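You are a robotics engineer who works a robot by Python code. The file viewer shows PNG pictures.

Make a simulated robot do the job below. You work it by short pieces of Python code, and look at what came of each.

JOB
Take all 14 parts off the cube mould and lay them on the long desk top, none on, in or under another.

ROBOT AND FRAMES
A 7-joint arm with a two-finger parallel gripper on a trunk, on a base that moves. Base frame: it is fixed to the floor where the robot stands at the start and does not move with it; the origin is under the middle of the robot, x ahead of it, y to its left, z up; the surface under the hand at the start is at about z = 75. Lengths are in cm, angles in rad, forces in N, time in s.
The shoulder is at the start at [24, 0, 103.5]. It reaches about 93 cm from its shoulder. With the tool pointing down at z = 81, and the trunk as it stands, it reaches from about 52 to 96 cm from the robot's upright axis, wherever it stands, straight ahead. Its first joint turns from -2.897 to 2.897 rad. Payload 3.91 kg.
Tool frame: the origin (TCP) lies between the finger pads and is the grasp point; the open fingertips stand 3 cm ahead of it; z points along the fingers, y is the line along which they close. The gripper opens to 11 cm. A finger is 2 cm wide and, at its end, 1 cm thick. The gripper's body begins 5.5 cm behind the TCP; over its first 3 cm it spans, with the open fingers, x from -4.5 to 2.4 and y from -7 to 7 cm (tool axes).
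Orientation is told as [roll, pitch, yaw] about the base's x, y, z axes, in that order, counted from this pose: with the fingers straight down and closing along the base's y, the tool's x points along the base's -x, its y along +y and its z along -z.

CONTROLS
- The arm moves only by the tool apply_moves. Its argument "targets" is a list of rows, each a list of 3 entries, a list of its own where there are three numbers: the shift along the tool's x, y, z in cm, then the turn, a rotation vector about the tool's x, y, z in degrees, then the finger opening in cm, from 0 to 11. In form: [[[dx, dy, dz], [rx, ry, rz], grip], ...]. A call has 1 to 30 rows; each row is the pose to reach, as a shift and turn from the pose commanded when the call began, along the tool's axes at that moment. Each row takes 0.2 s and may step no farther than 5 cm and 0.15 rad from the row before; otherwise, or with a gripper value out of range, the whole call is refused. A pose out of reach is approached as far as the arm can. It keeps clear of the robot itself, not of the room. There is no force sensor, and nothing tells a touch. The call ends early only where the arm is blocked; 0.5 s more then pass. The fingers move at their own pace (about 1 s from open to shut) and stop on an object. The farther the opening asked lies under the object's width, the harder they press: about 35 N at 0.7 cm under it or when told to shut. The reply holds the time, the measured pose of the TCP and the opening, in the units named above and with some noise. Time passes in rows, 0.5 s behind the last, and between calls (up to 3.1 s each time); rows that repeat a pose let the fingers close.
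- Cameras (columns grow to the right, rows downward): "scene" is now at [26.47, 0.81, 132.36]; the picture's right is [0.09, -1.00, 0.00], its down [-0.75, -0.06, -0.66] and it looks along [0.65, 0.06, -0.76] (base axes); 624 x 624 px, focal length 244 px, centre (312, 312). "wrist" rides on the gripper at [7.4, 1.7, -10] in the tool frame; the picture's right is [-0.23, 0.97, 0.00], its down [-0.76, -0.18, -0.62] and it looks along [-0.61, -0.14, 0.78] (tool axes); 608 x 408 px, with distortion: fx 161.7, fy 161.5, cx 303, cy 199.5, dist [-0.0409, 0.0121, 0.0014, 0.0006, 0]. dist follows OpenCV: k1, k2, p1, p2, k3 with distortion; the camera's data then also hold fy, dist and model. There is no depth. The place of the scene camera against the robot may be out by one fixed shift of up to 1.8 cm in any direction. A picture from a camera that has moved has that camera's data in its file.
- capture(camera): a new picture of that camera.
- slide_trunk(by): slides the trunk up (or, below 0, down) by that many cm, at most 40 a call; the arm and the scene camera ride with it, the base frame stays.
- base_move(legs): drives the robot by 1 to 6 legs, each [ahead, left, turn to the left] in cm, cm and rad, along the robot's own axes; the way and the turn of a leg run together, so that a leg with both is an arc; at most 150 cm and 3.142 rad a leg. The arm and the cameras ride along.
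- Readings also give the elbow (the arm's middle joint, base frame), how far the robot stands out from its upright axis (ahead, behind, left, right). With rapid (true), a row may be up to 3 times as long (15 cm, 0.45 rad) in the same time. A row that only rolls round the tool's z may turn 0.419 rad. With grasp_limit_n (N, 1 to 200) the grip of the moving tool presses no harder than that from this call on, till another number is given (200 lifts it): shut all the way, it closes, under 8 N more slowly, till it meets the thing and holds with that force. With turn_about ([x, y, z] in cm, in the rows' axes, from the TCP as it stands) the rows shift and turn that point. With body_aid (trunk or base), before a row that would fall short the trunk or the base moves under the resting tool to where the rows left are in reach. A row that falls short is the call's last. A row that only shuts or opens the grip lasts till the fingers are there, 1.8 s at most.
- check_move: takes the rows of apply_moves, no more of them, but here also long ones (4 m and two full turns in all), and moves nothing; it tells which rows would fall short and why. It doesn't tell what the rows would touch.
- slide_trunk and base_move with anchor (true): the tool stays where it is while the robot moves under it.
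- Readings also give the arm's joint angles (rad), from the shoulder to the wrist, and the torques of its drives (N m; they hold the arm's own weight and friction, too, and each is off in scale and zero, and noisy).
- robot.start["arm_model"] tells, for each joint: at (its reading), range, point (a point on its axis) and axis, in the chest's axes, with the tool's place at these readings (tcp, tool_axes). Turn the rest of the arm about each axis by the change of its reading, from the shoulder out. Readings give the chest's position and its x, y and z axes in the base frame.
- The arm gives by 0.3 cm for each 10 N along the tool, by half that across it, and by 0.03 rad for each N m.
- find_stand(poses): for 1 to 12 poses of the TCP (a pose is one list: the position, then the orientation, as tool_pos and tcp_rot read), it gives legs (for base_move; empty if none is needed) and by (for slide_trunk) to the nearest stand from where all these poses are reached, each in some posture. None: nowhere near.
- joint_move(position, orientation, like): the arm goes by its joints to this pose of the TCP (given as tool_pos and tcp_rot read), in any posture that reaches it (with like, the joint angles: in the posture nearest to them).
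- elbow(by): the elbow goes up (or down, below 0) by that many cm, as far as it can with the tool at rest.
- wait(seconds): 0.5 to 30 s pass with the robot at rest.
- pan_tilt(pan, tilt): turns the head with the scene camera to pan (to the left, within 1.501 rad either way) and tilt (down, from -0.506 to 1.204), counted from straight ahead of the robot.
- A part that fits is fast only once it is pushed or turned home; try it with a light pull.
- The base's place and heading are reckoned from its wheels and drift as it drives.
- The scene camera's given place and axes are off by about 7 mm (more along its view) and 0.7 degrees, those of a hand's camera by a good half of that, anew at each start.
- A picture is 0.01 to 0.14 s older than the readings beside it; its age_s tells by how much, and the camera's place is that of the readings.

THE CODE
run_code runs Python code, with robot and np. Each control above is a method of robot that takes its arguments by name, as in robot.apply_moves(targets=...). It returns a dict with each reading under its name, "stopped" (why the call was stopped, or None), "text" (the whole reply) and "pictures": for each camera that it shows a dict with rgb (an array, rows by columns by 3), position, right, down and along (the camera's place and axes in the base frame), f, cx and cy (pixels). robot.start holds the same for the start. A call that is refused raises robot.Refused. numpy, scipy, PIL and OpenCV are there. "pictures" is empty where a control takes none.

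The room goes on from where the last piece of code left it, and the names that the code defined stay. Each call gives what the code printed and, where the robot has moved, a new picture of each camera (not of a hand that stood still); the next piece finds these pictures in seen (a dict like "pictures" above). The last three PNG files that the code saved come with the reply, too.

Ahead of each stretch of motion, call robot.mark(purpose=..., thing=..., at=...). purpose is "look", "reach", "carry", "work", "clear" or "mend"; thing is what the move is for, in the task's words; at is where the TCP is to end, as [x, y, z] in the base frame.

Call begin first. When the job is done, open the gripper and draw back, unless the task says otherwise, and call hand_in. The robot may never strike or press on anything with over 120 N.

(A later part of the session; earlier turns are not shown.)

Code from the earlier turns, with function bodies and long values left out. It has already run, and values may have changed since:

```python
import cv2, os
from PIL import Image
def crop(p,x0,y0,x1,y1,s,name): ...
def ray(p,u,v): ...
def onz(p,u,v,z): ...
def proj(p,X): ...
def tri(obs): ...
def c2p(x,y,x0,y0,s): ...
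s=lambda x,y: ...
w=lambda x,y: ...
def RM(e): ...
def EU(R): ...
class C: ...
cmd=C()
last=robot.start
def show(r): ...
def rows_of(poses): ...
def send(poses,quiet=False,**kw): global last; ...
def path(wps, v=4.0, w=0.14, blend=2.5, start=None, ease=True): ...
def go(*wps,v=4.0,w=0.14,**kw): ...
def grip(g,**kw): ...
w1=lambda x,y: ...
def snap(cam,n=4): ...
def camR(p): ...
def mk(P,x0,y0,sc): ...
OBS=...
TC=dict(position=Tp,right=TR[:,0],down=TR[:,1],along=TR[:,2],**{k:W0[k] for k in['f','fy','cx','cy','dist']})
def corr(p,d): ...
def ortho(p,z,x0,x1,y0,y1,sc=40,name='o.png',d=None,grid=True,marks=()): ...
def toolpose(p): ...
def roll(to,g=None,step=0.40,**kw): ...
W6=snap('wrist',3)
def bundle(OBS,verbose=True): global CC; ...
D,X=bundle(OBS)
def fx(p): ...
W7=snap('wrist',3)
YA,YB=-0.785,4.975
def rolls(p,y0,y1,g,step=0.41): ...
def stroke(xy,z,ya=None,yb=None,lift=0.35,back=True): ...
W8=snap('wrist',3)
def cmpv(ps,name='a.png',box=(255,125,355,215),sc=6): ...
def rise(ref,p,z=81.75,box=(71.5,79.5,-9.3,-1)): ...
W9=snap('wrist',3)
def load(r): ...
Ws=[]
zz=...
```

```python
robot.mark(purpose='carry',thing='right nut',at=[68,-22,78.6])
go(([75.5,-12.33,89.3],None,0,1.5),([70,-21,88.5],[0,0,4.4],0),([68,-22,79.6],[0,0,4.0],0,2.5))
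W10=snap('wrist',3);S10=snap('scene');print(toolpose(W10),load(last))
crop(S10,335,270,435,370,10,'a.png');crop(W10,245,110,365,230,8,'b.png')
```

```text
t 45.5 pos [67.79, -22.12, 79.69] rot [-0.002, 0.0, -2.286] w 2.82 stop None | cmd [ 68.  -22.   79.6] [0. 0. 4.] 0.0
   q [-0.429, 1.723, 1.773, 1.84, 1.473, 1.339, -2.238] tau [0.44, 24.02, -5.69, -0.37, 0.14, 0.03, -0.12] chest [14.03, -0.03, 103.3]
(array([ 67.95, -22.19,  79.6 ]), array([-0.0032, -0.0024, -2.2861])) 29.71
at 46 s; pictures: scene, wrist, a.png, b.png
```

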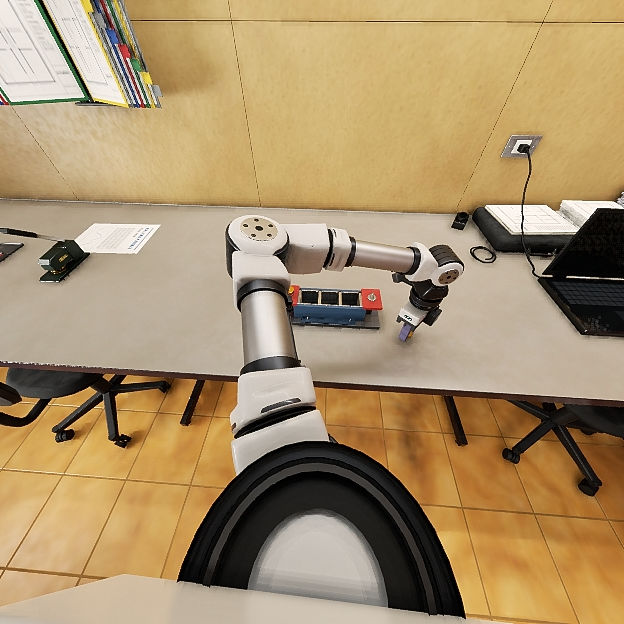

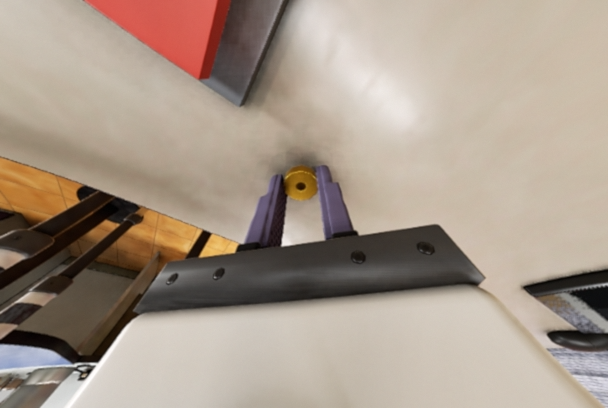

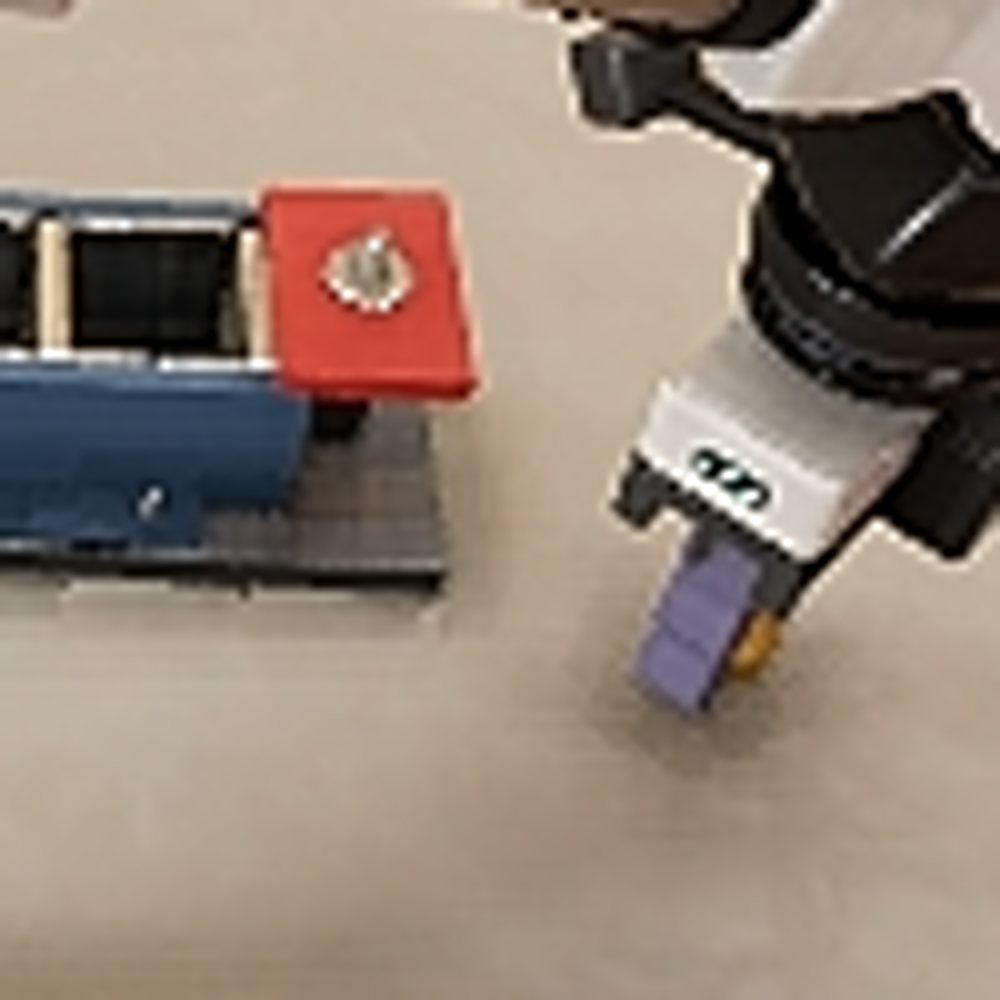

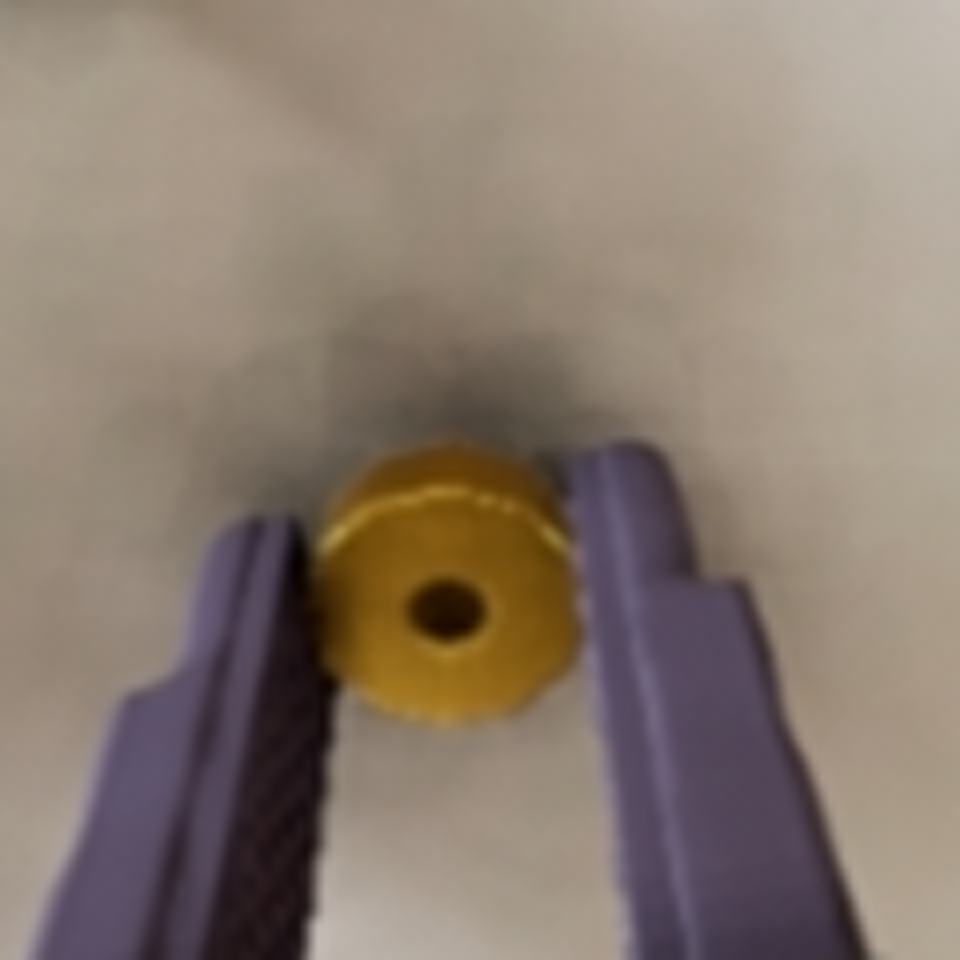

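```python
crop(W10,170,0,300,120,8,'a.png')
q=fx(W10)
for n in('bFR','rFR'):
    print(n,[(dz,((proj(q,X[n]-[0,0,dz])[0]-[170,0]+.5)*8).round()) for dz in(0,.5,1,1.5)])
tc=corr(TC,D)
print([(z,((proj(tc,[1.42,0,z])[0]-[245,110]+.5)*8).round()) for z in(1.5,1.75,2,2.5,2.75,3,3.25)])
```

```text
bFR [(0, array([536., 850.])), (0.5, array([554., 841.])), (1, array([571., 832.])), (1.5, array([587., 824.]))]
rFR [(0, array([198., 644.])), (0.5, array([256., 640.])), (1, array([307., 636.])), (1.5, array([352., 633.]))]
[(1.5, array([416., 516.])), (1.75, array([417., 504.])), (2, array([418., 491.])), (2.5, array([419., 468.])), (2.75, array([420., 456.])), (3, array([420., 445.])), (3.25, array([421., 435.]))]
at 46 s; pictures: a.png
```

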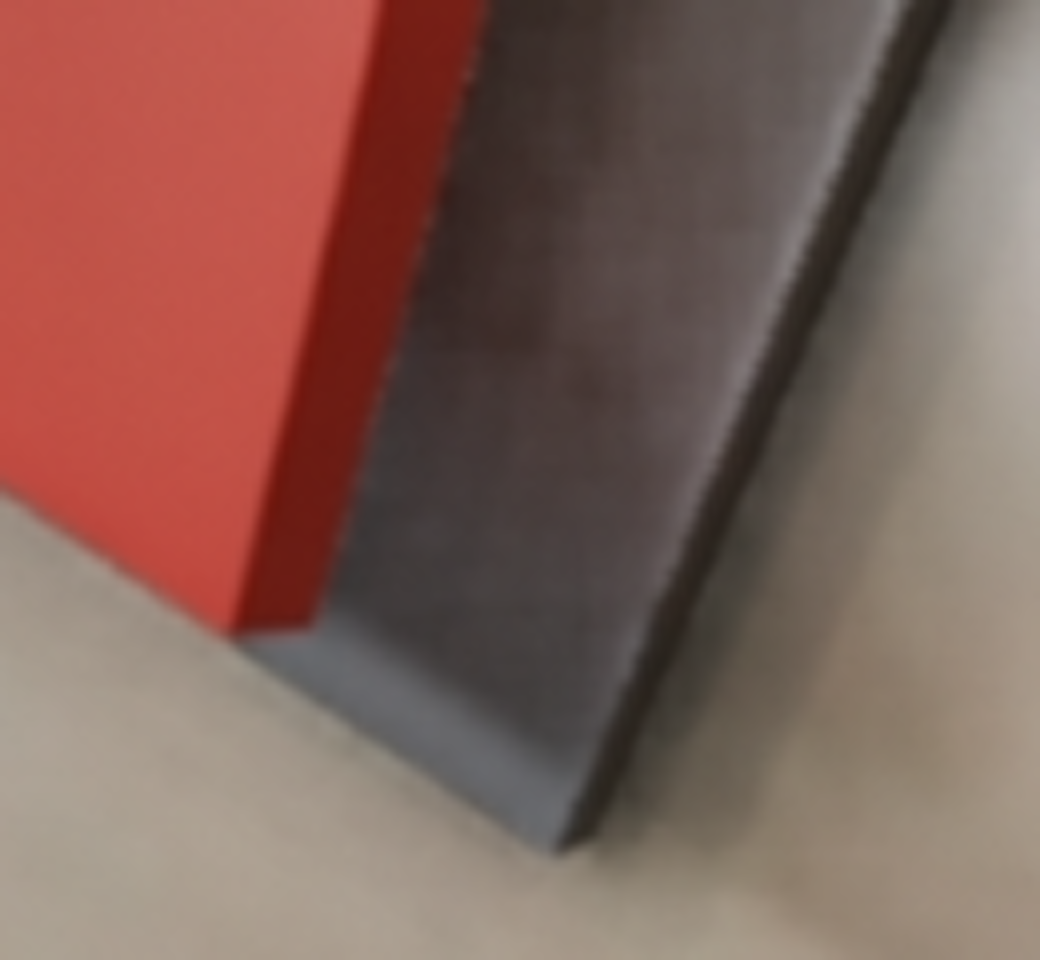

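```python
w10=mk(W10,170,0,8);OBS['bFR'].append(w10(553,853));OBS['rFR'].append(w10(230,638))
r=go(([68,-22,78.35],None,0,1.0));print(load(r))
p=snap('wrist',2);print(toolpose(p));cmpv([W10,p])
```

```text
t 46.4 pos [67.95, -22.03, 78.34] rot [-0.002, 0.0, -2.284] w 2.82 stop None | cmd [ 68.   -22.    78.35] [0. 0. 4.] 0.0
   q [-0.426, 1.707, 1.792, 1.834, 1.491, 1.325, -2.239] tau [0.7, 23.11, -5.73, -0.45, 0.19, -0.07, -0.02] chest [14.03, -0.03, 103.3]
28.84
(array([ 68.05, -22.09,  78.44]), array([-0.0028, -0.0027, -2.2835]))
at 46 s; pictures: scene, wrist, a.png
```

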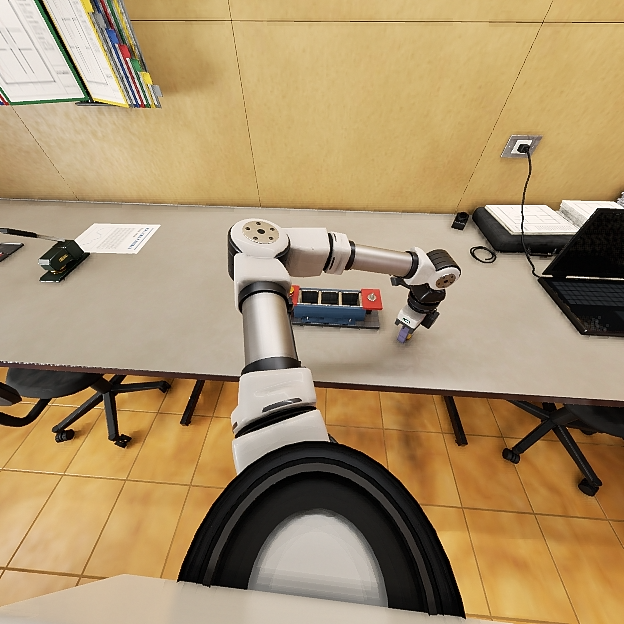

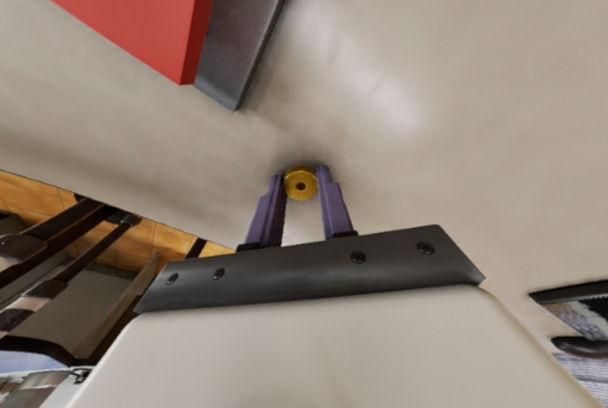

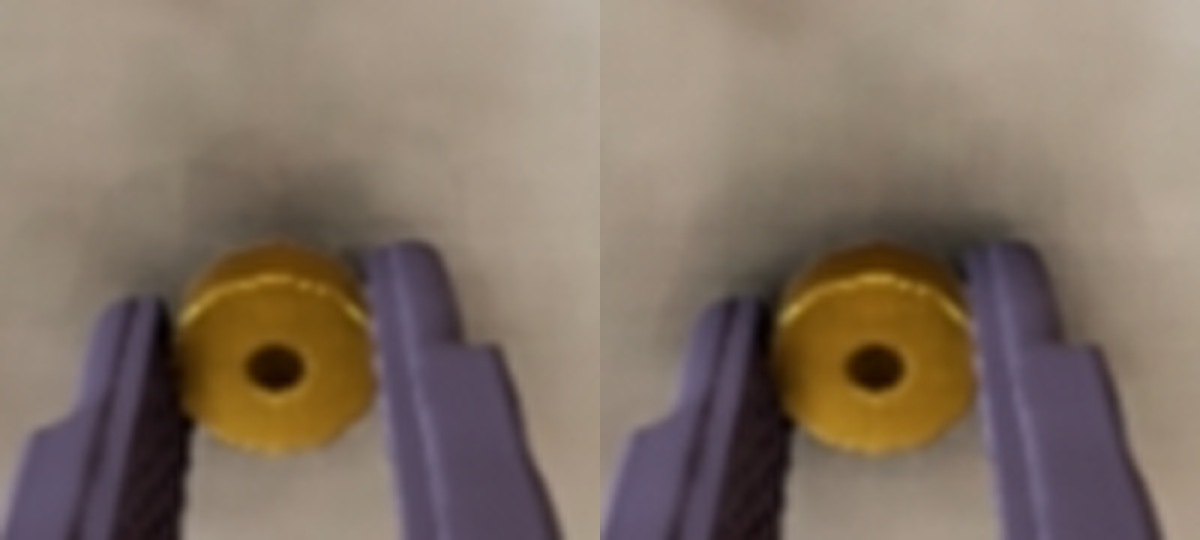

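```python
r=send([([68,-22,78.02],cmd.e.copy(),0)]);print(load(r))
p2=snap('wrist',2);print(toolpose(p2));cmpv([p,p2],box=(170,60,350,215),sc=4)
```

```text
t 46.8 pos [67.96, -22.03, 78.31] rot [0.001, 0.002, -2.284] w 2.82 stop None | cmd [ 68.   -22.    78.02] [0. 0. 4.] 0
   q [-0.424, 1.707, 1.794, 1.834, 1.496, 1.321, -2.243] tau [1.36, 20.52, -3.55, 0.62, -0.45, -0.32, -0.13] chest [13.98, -0.01, 103.33]
24.07
(array([ 68.03, -22.06,  78.43]), array([ 1.1000e-03,  1.5000e-03, -2.2844e+00]))
at 47 s; pictures: scene, wrist, a.png
```

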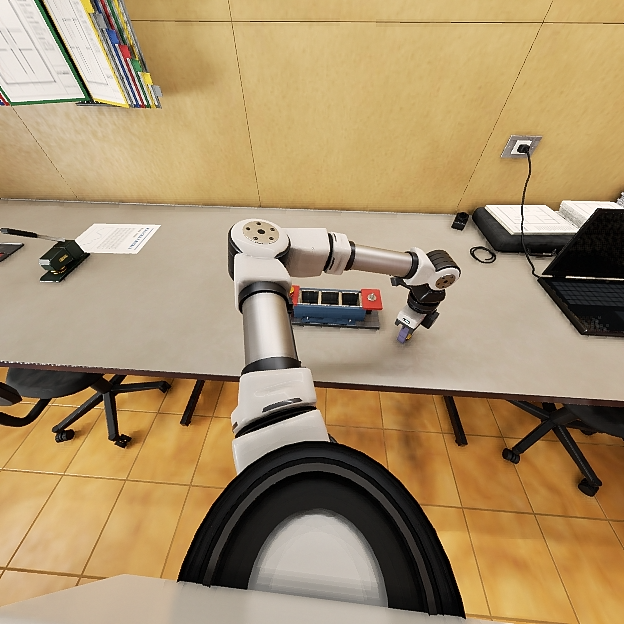

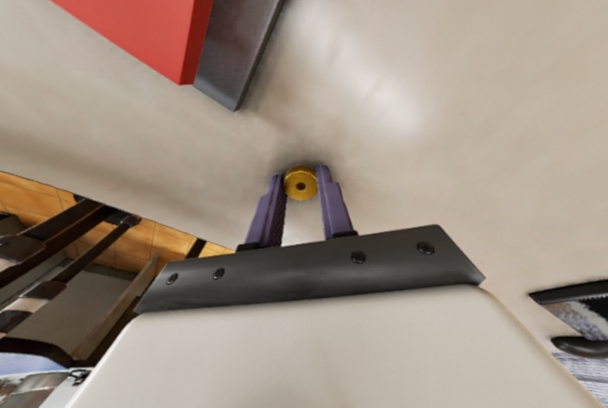

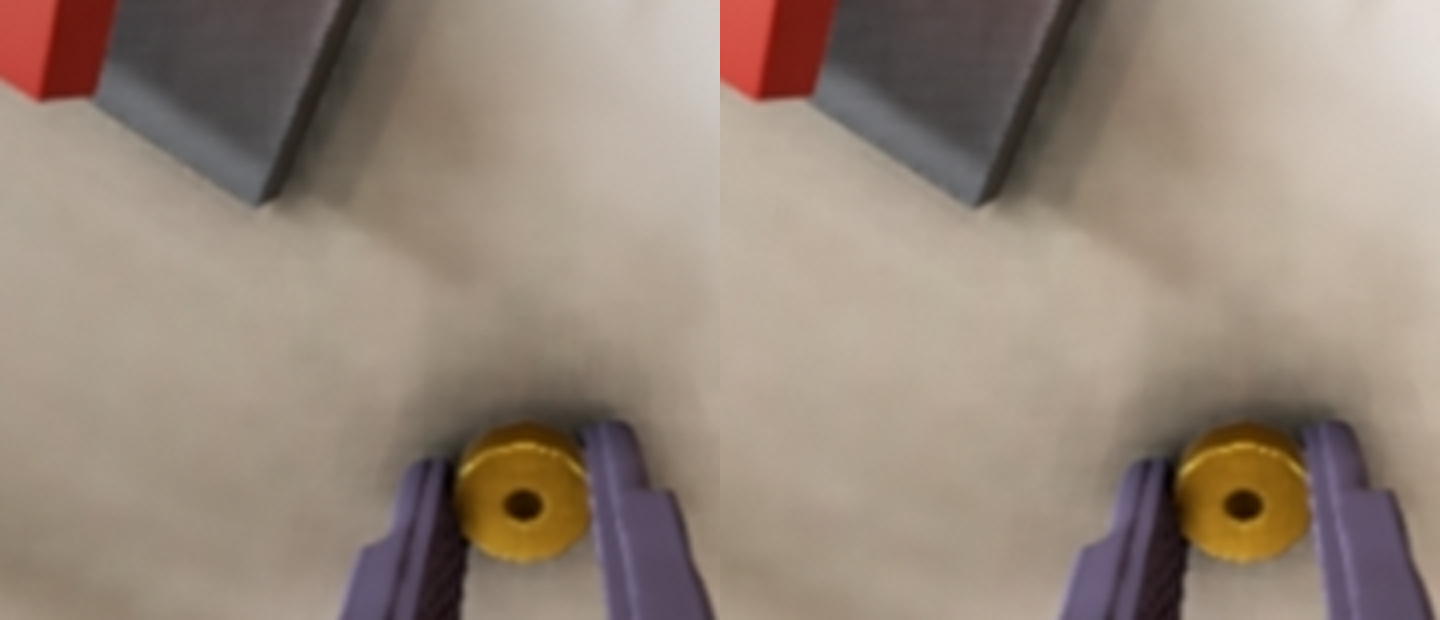

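```python
robot.mark(purpose='clear',thing='right nut',at=[68,-22,86])
send([([68,-22,78.35],cmd.e.copy(),0),([68,-22,78.35],cmd.e.copy(),4.2)],quiet=True)
robot.mark(purpose='reach',thing='right washer',at=[75.5,-12.33,85.4])
go(([68.3,-21.7,87.5],[0,0,3.75],4.2,3),([75.5,-12.33,88.6],[0,0,3.14],4.0))
W11=snap('wrist',3);S11=snap('scene');print(toolpose(W11))
crop(W11,255,120,355,210,10,'a.png');_=ortho(W11,82.6,72,79,-16,-9,100,'b.png');crop(S11,335,270,435,370,8,'c.png')
```

```text
t 50.0 pos [75.38, -12.29, 88.6] rot [-0.001, -0.001, 3.14] w 4.02 stop None | cmd [ 75.5  -12.33  88.6 ] [0.   0.   3.14] 4.0
   q [-0.613, 1.772, 1.604, 1.684, 1.374, 1.515, -1.061] tau [0.57, 24.17, -5.66, -0.79, 0.14, -0.03, -0.16] chest [14.03, -0.03, 103.3]
(array([ 75.44, -12.34,  88.59]), array([ 1.0000e-03, -2.4000e-03,  3.1395e+00]))
at 50 s; pictures: scene, wrist, a.png, b.png, c.png
```

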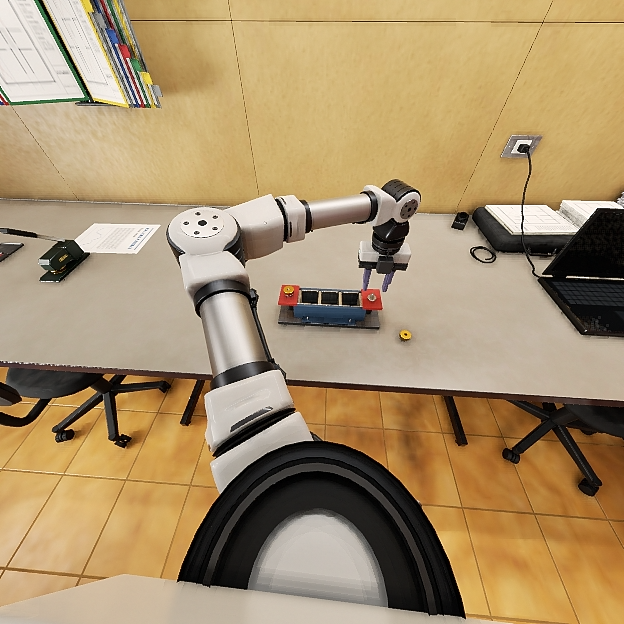

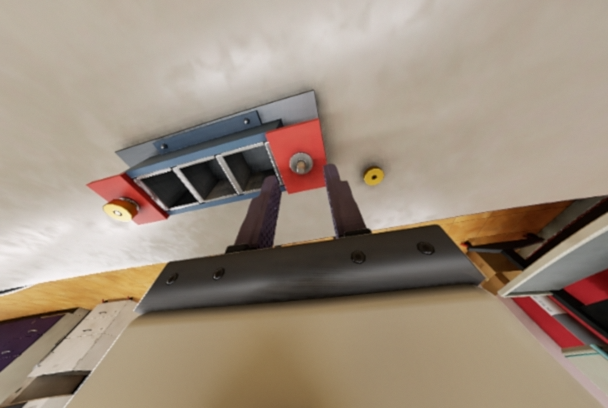

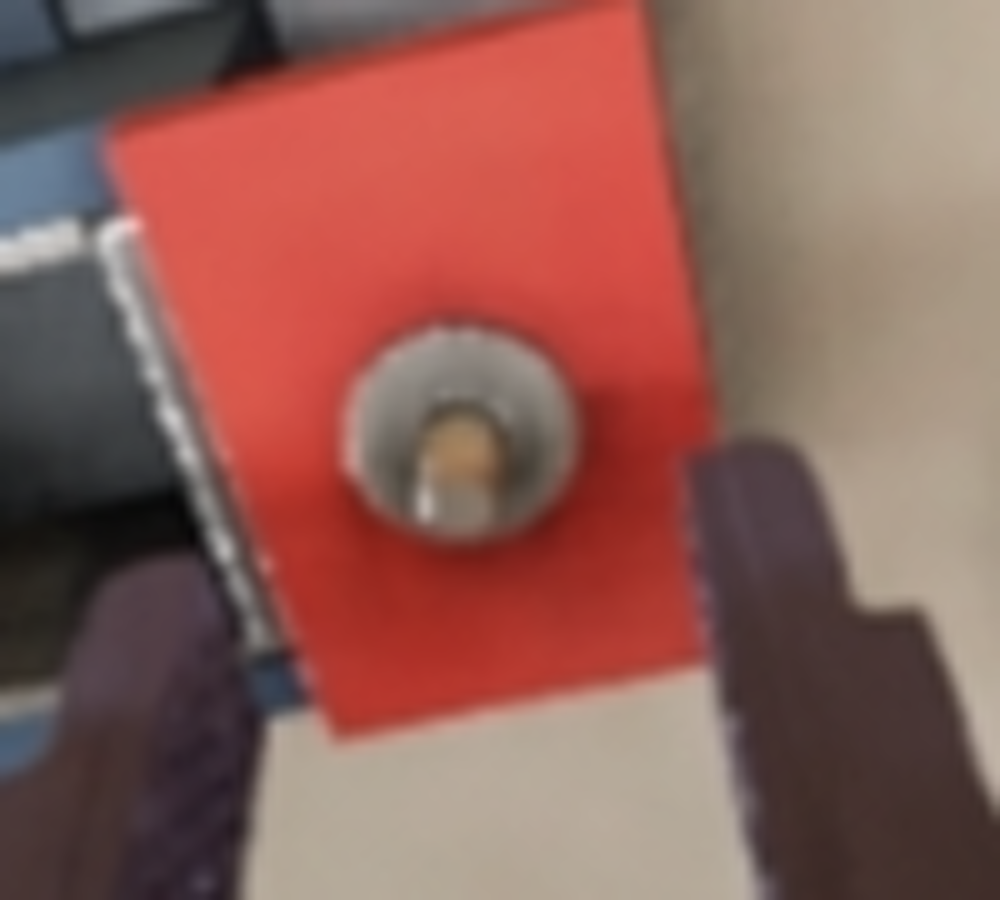

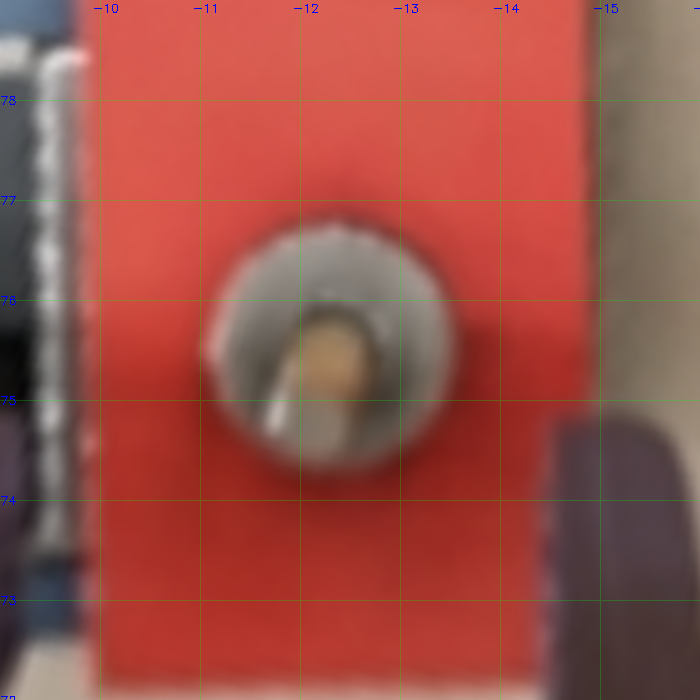

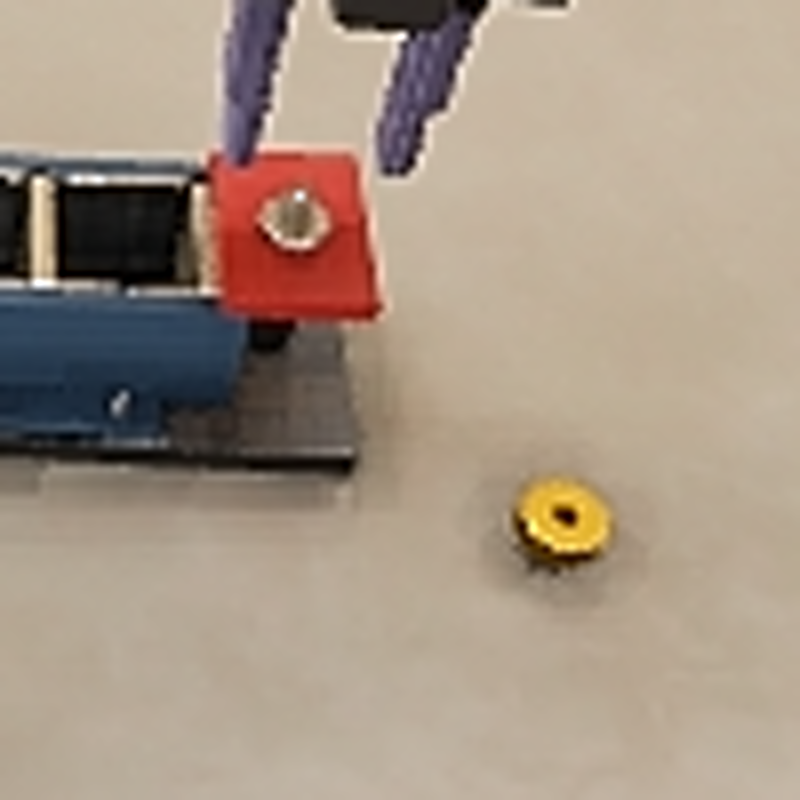

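```python
l0=load(last)
r=go(([75.52,-12.33,85.25],None,3.6,1.8));print(l0,load(r))
W12=snap('wrist',3);print(toolpose(W12));crop(W12,255,120,355,210,10,'a.png')
```

```text
t 51.0 pos [75.53, -12.23, 85.24] rot [0.001, -0.001, 3.142] w 3.62 stop None | cmd [ 75.52 -12.33  85.25] [0.   0.   3.14] 3.6
   q [-0.611, 1.719, 1.642, 1.695, 1.429, 1.482, -1.07] tau [1.2, 24.66, -5.65, -0.53, 0.23, -0.05, -0.13] chest [14.04, -0.03, 103.25]
29.830000000000002 30.310000000000002
(array([ 75.52, -12.3 ,  85.28]), array([ 1.5000e-03, -2.3000e-03,  3.1412e+00]))
at 51 s; pictures: scene, wrist, a.png
```

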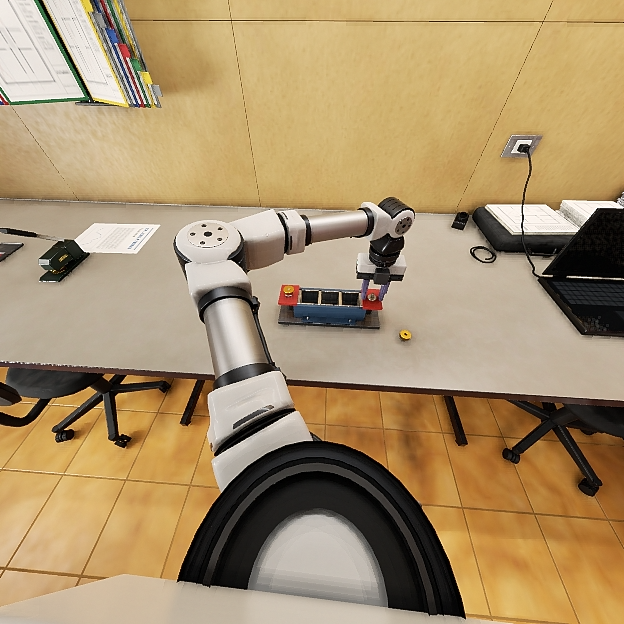

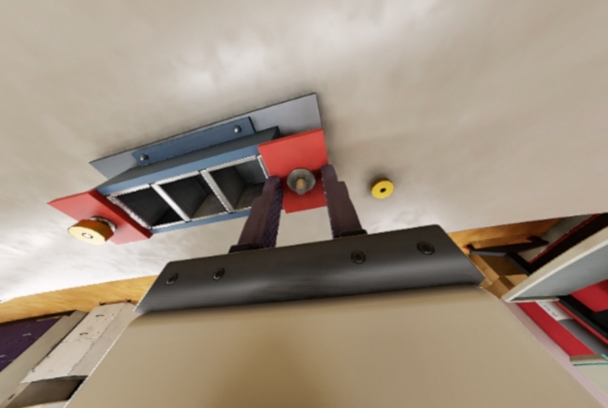

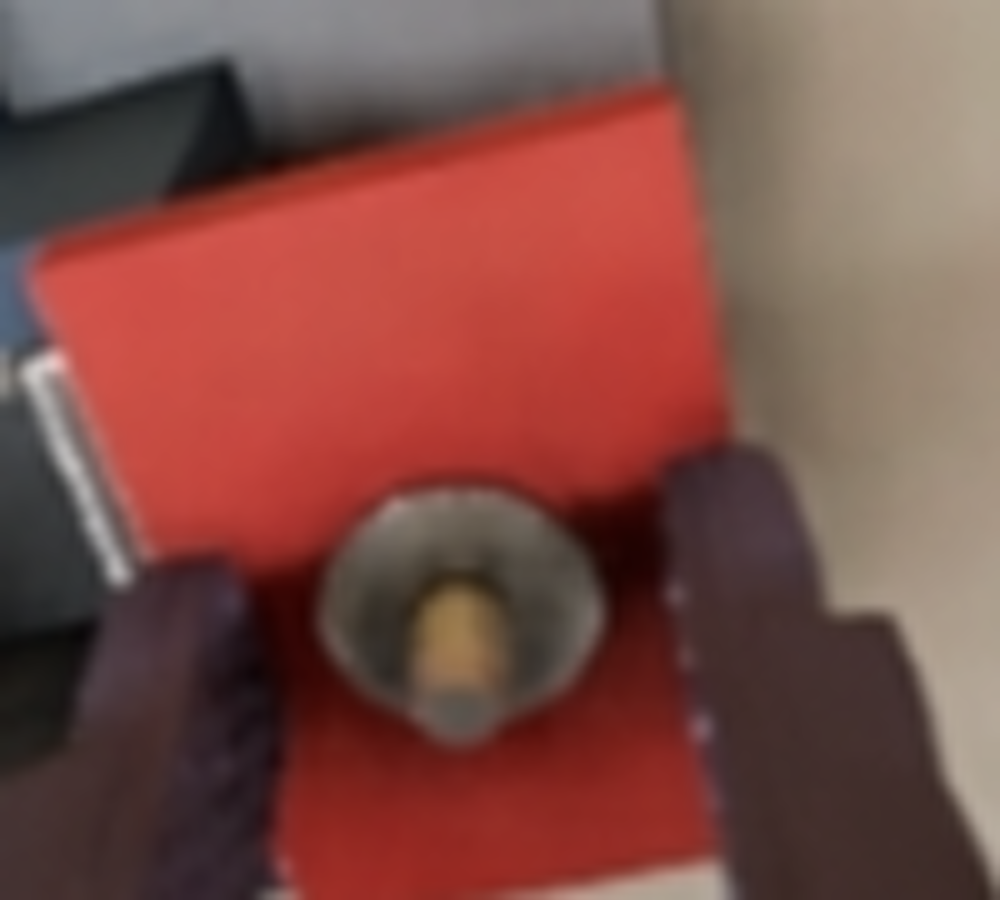

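```python
r=send([([75.52,-12.33,85.0],cmd.e.copy(),3.2)]);print(load(r))
p=snap('wrist',2);print(toolpose(p));cmpv([W12,p])
```

```text
t 51.7 pos [75.52, -12.22, 85.24] rot [-0.001, 0.0, 3.142] w 3.24 stop None | cmd [ 75.52 -12.33  85.  ] [0.   0.   3.14] 3.2
   q [-0.611, 1.721, 1.644, 1.695, 1.431, 1.48, -1.072] tau [1.22, 22.26, -4.6, -0.65, 0.02, -0.08, -0.07] chest [14.0, -0.02, 103.27]
26.86
(array([ 75.56, -12.31,  85.26]), array([1.5000e-03, 8.0000e-04, 3.1401e+00]))
at 52 s; pictures: scene, wrist, a.png
```

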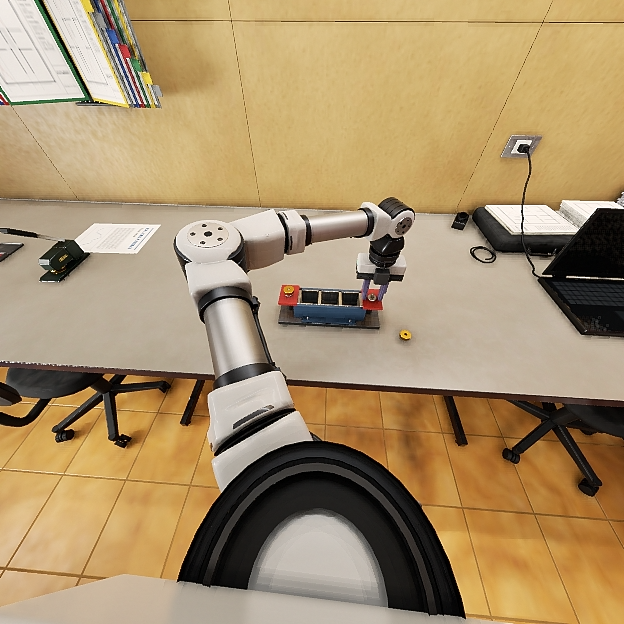

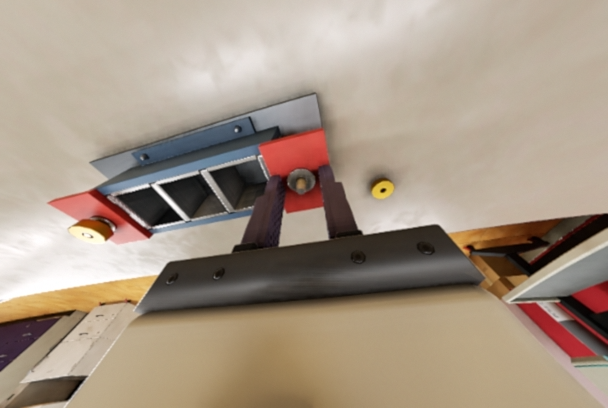

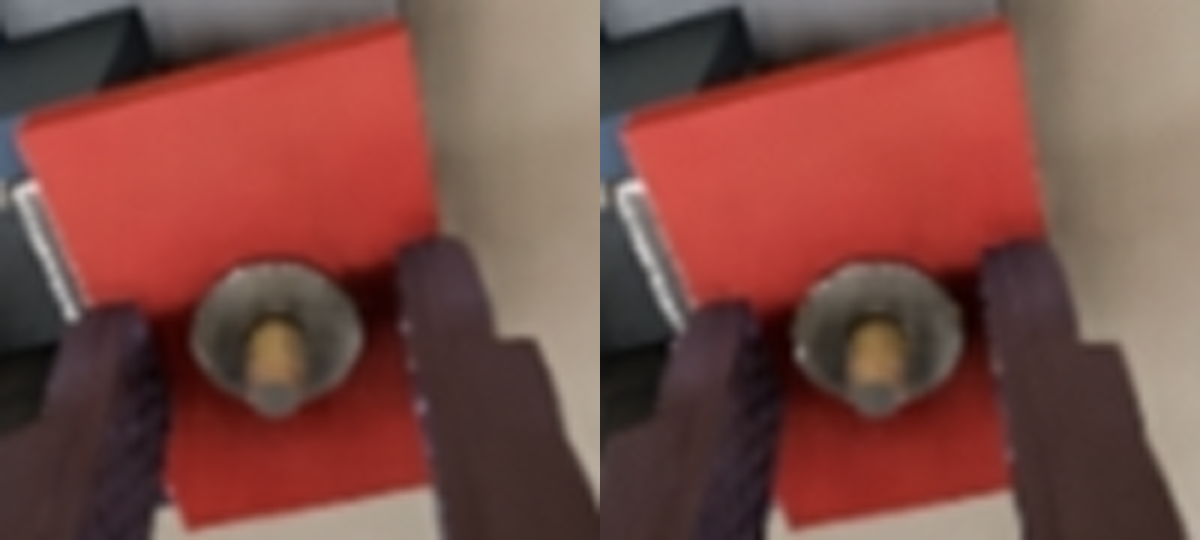

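```python
r=send([([75.52,-12.33,85.24],cmd.e.copy(),3.2),([75.52,-12.33,85.24],cmd.e.copy(),0)],grasp_limit_n=18)
robot.mark(purpose='carry',thing='right washer',at=[75,-23,78.35])
r=go(([75.52,-12.33,88.2],None,0,1.2));print(load(r))
p=snap('wrist',2);crop(p,255,120,355,210,10,'a.png')
```

```text
t 53.0 pos [75.71, -12.24, 85.19] rot [-0.001, 0.0, 3.142] w 2.3 stop None | cmd [ 75.52 -12.33  85.24] [0.   0.   3.14] 0
   q [-0.609, 1.721, 1.644, 1.691, 1.431, 1.48, -1.07] tau [0.9, 24.57, -5.7, -0.51, 0.14, 0.08, -0.12] chest [14.03, -0.03, 103.26]
t 54.1 pos [75.4, -12.33, 88.15] rot [-0.001, 0.0, 3.142] w 2.3 stop None | cmd [ 75.52 -12.33  88.2 ] [0.   0.   3.14] 0.0
   q [-0.613, 1.759, 1.602, 1.686, 1.388, 1.518, -1.065] tau [1.01, 24.58, -5.76, -1.35, 0.02, 0.15, -0.06] chest [14.03, -0.03, 103.26]
30.339999999999996
at 54 s; pictures: scene, wrist, a.png
```

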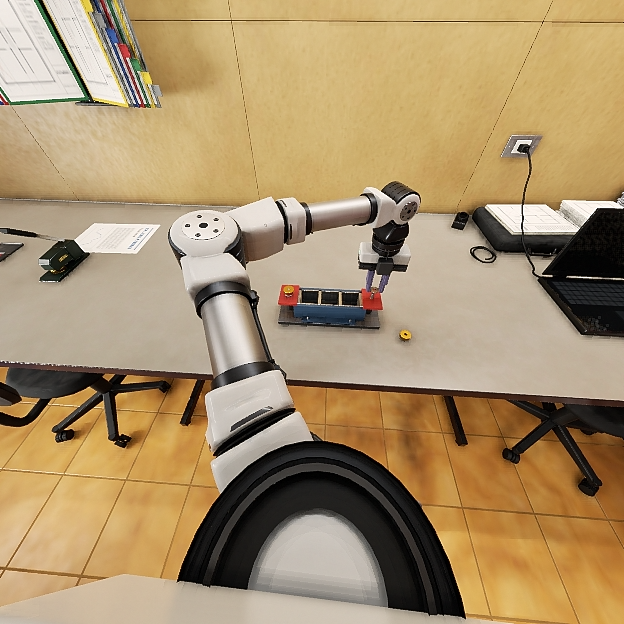

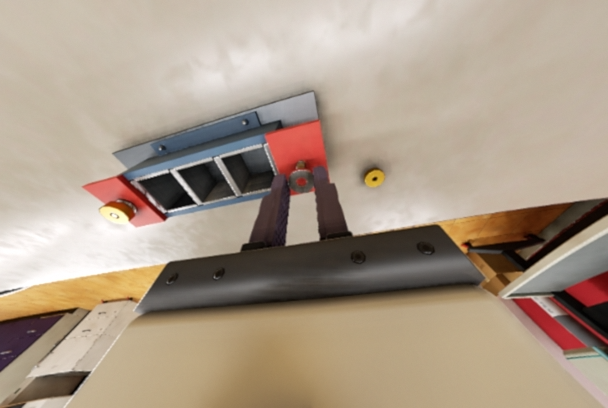

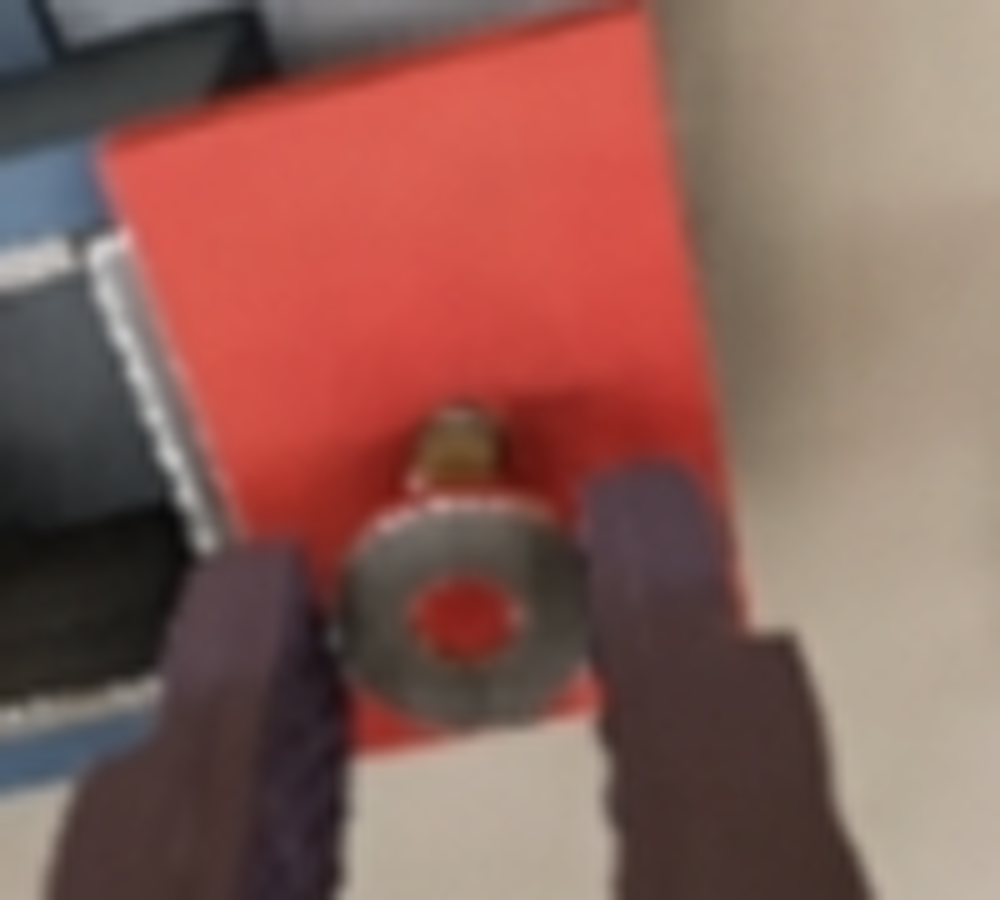

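```python
r=go(([75.2,-21.5,87.5],[0,0,2.75],0),([75,-23,80],[0,0,2.45],0,3),([75,-23,78.3],None,0,1.2));print(load(r))
robot.mark(purpose='clear',thing='right washer',at=[75,-23,86])
grip(3.8,quiet=True)
MY=0.017
robot.mark(purpose='reach',thing='right clamp',at=[75.5,-12.3,84.5])
go(([75,-22.5,87],[0,0,2.1],7,3),([75.5,-12.35,88.3],[0,0,np.pi/2+MY],9.0))
W13=snap('wrist',3);S13=snap('scene');print(toolpose(W13))
crop(W13,235,100,375,220,8,'a.png');_=ortho(W13,82.24,70,81,-17,-7,80,'b.png');crop(S13,335,270,435,370,8,'c.png')
```

```text
t 56.1 pos [74.9, -23.13, 78.22] rot [-0.001, -0.003, 2.455] w 2.3 stop None | cmd [ 75.  -23.   78.3] [0.   0.   2.45] 0.0
   q [-0.342, 1.611, 1.726, 1.559, 1.529, 1.419, -0.524] tau [0.88, 26.59, -5.88, 0.39, 0.18, -0.03, -0.19] chest [14.03, -0.03, 103.26]
32.47
t 58.9 pos [75.29, -12.32, 88.28] rot [-0.003, 0.003, 1.59] w 9.01 stop None | cmd [ 75.5  -12.35  88.3 ] [0.    0.    1.588] 9.0
   q [-0.616, 1.717, 1.562, 1.693, 1.426, 1.559, 0.475] tau [1.15, 24.03, -6.08, -0.91, -0.01, 0.16, -0.09] chest [14.02, -0.02, 103.26]
(array([ 75.35, -12.29,  88.28]), array([-1.1000e-03,  1.1000e-03,  1.5901e+00]))
at 59 s; pictures: scene, wrist, a.png, b.png, c.png
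```

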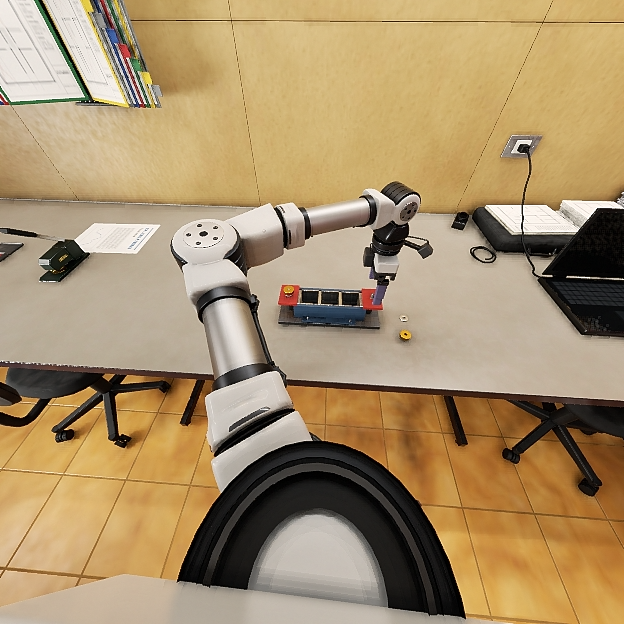

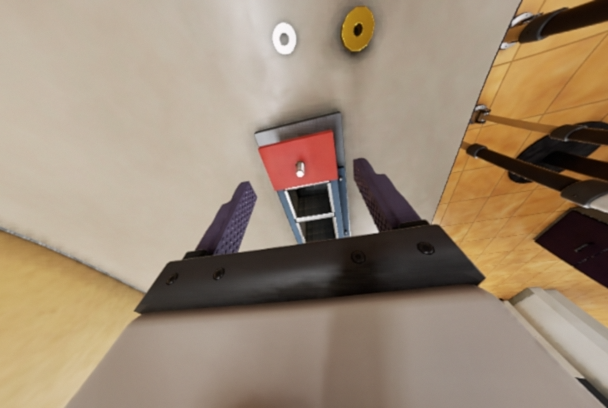

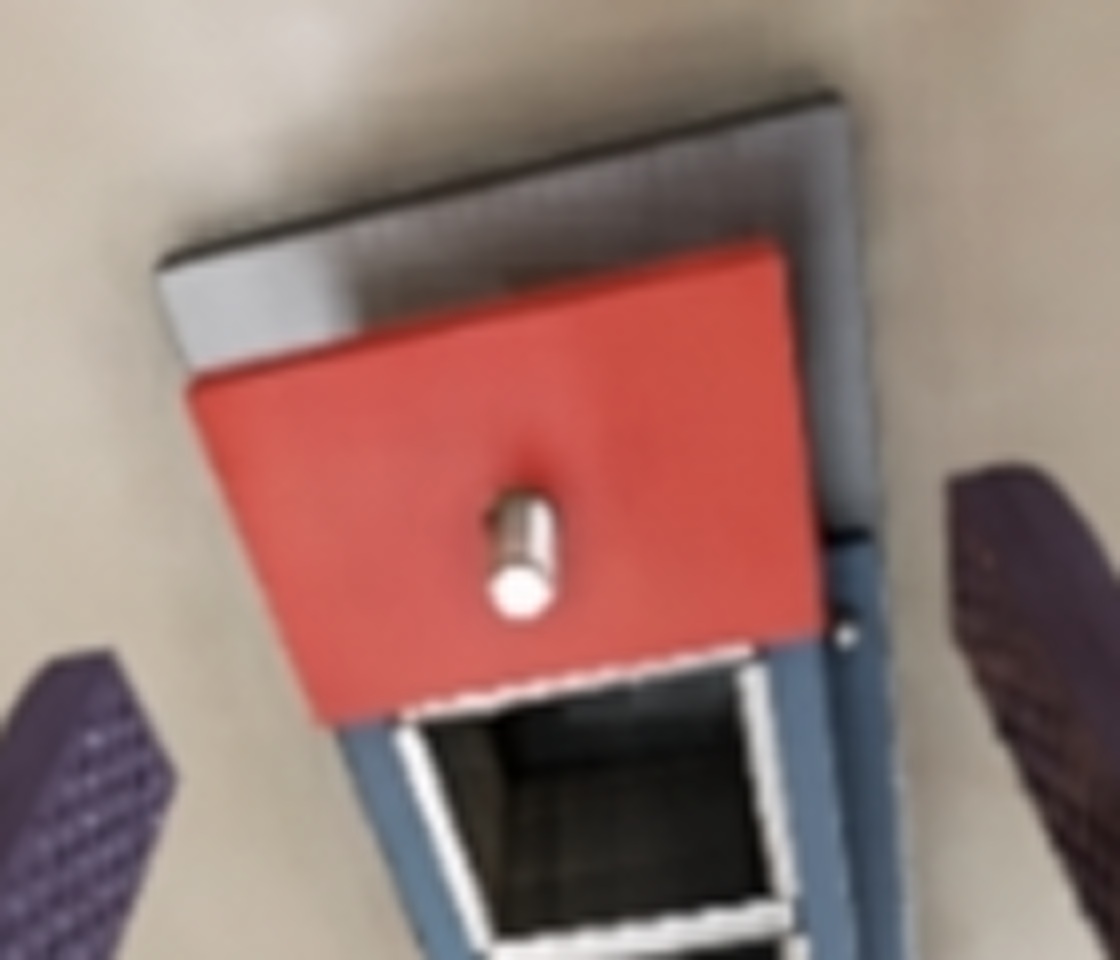

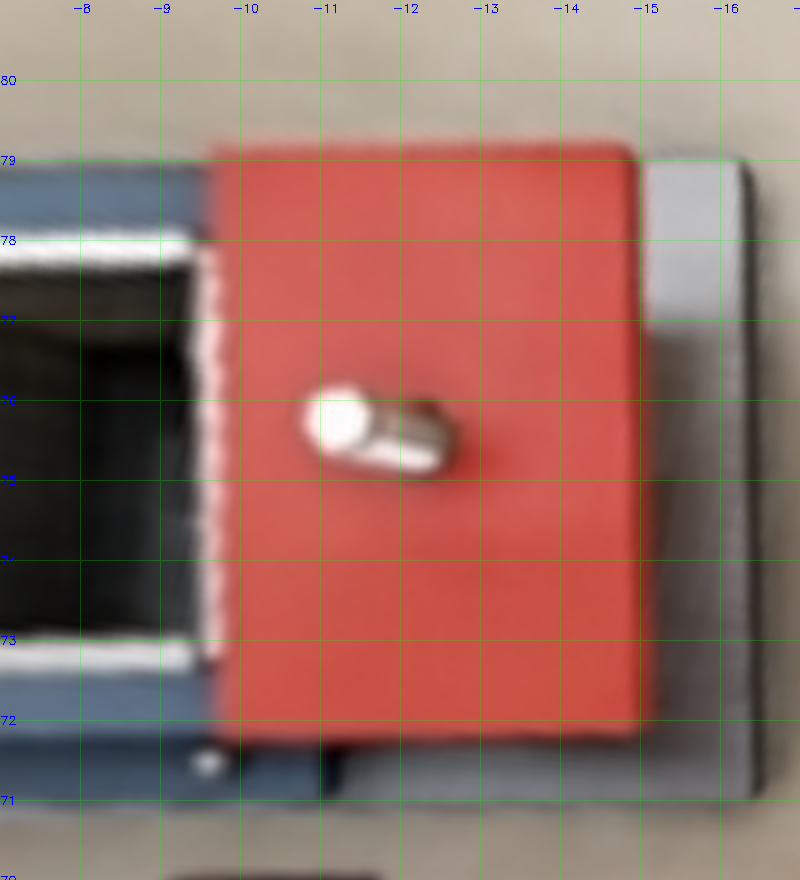

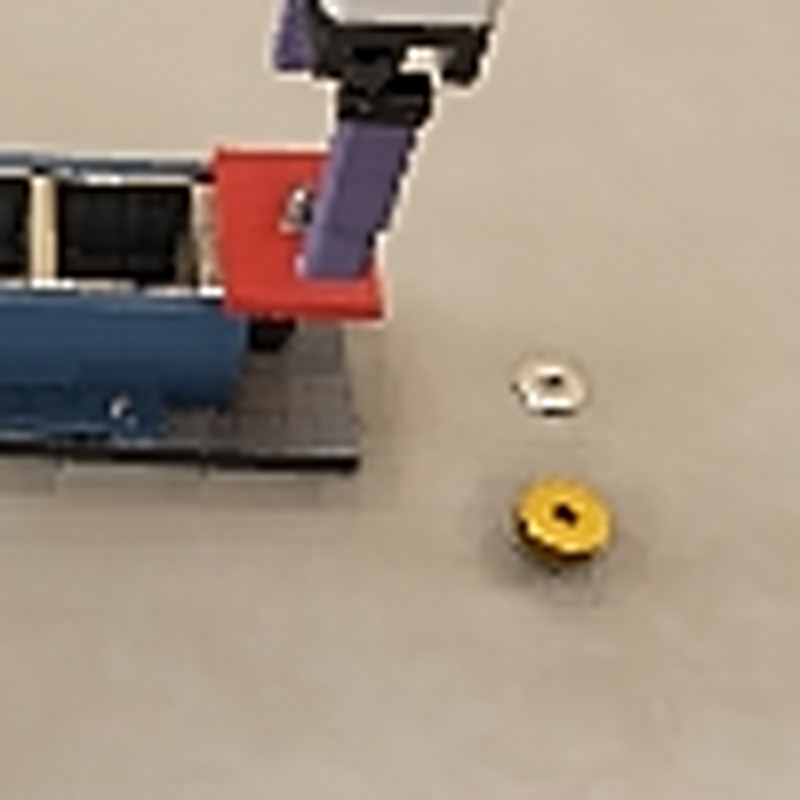

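```python
go(([75.52,-12.35,84.55],None,8.4,2))
grip(0,grasp_limit_n=30)
robot.mark(purpose='carry',thing='right clamp',at=[84,-23,78.4])
r=go(([75.52,-12.35,88.6],None,0,1.3));print(load(r))
p=snap('wrist',2);S14=snap('scene');crop(p,235,100,375,220,8,'a.png');crop(S14,335,260,435,360,10,'c.png')
```

```text
t 60.2 pos [75.53, -12.32, 84.54] rot [0.001, 0.002, 1.591] w 8.37 stop None | cmd [ 75.52 -12.35  84.55] [0.    0.    1.588] 8.4
   q [-0.613, 1.672, 1.616, 1.695, 1.477, 1.511, 0.475] tau [0.8, 24.07, -5.73, -0.11, 0.12, 0.02, -0.05] chest [14.03, -0.03, 103.26]
t 61.3 pos [75.53, -12.31, 84.55] rot [0.001, 0.002, 1.591] w 7.42 stop None | cmd [ 75.52 -12.35  84.55] [0.    0.    1.588] 0
   q [-0.613, 1.672, 1.616, 1.695, 1.477, 1.511, 0.475] tau [0.8, 24.82, -6.08, -0.24, 0.14, -0.06, -0.13] chest [14.03, -0.03, 103.26]
t 62.6 pos [75.34, -12.35, 88.63] rot [0.001, 0.002, 1.591] w 7.4 stop None | cmd [ 75.52 -12.35  88.6 ] [0.    0.    1.588] 0.0
   q [-0.614, 1.705, 1.548, 1.688, 1.435, 1.576, 0.476] tau [1.11, 26.15, -6.13, -0.9, 0.04, 0.06, -0.07] chest [13.88, 0.01, 103.55]
32.28
at 63 s; pictures: scene, wrist, a.png, c.png
```

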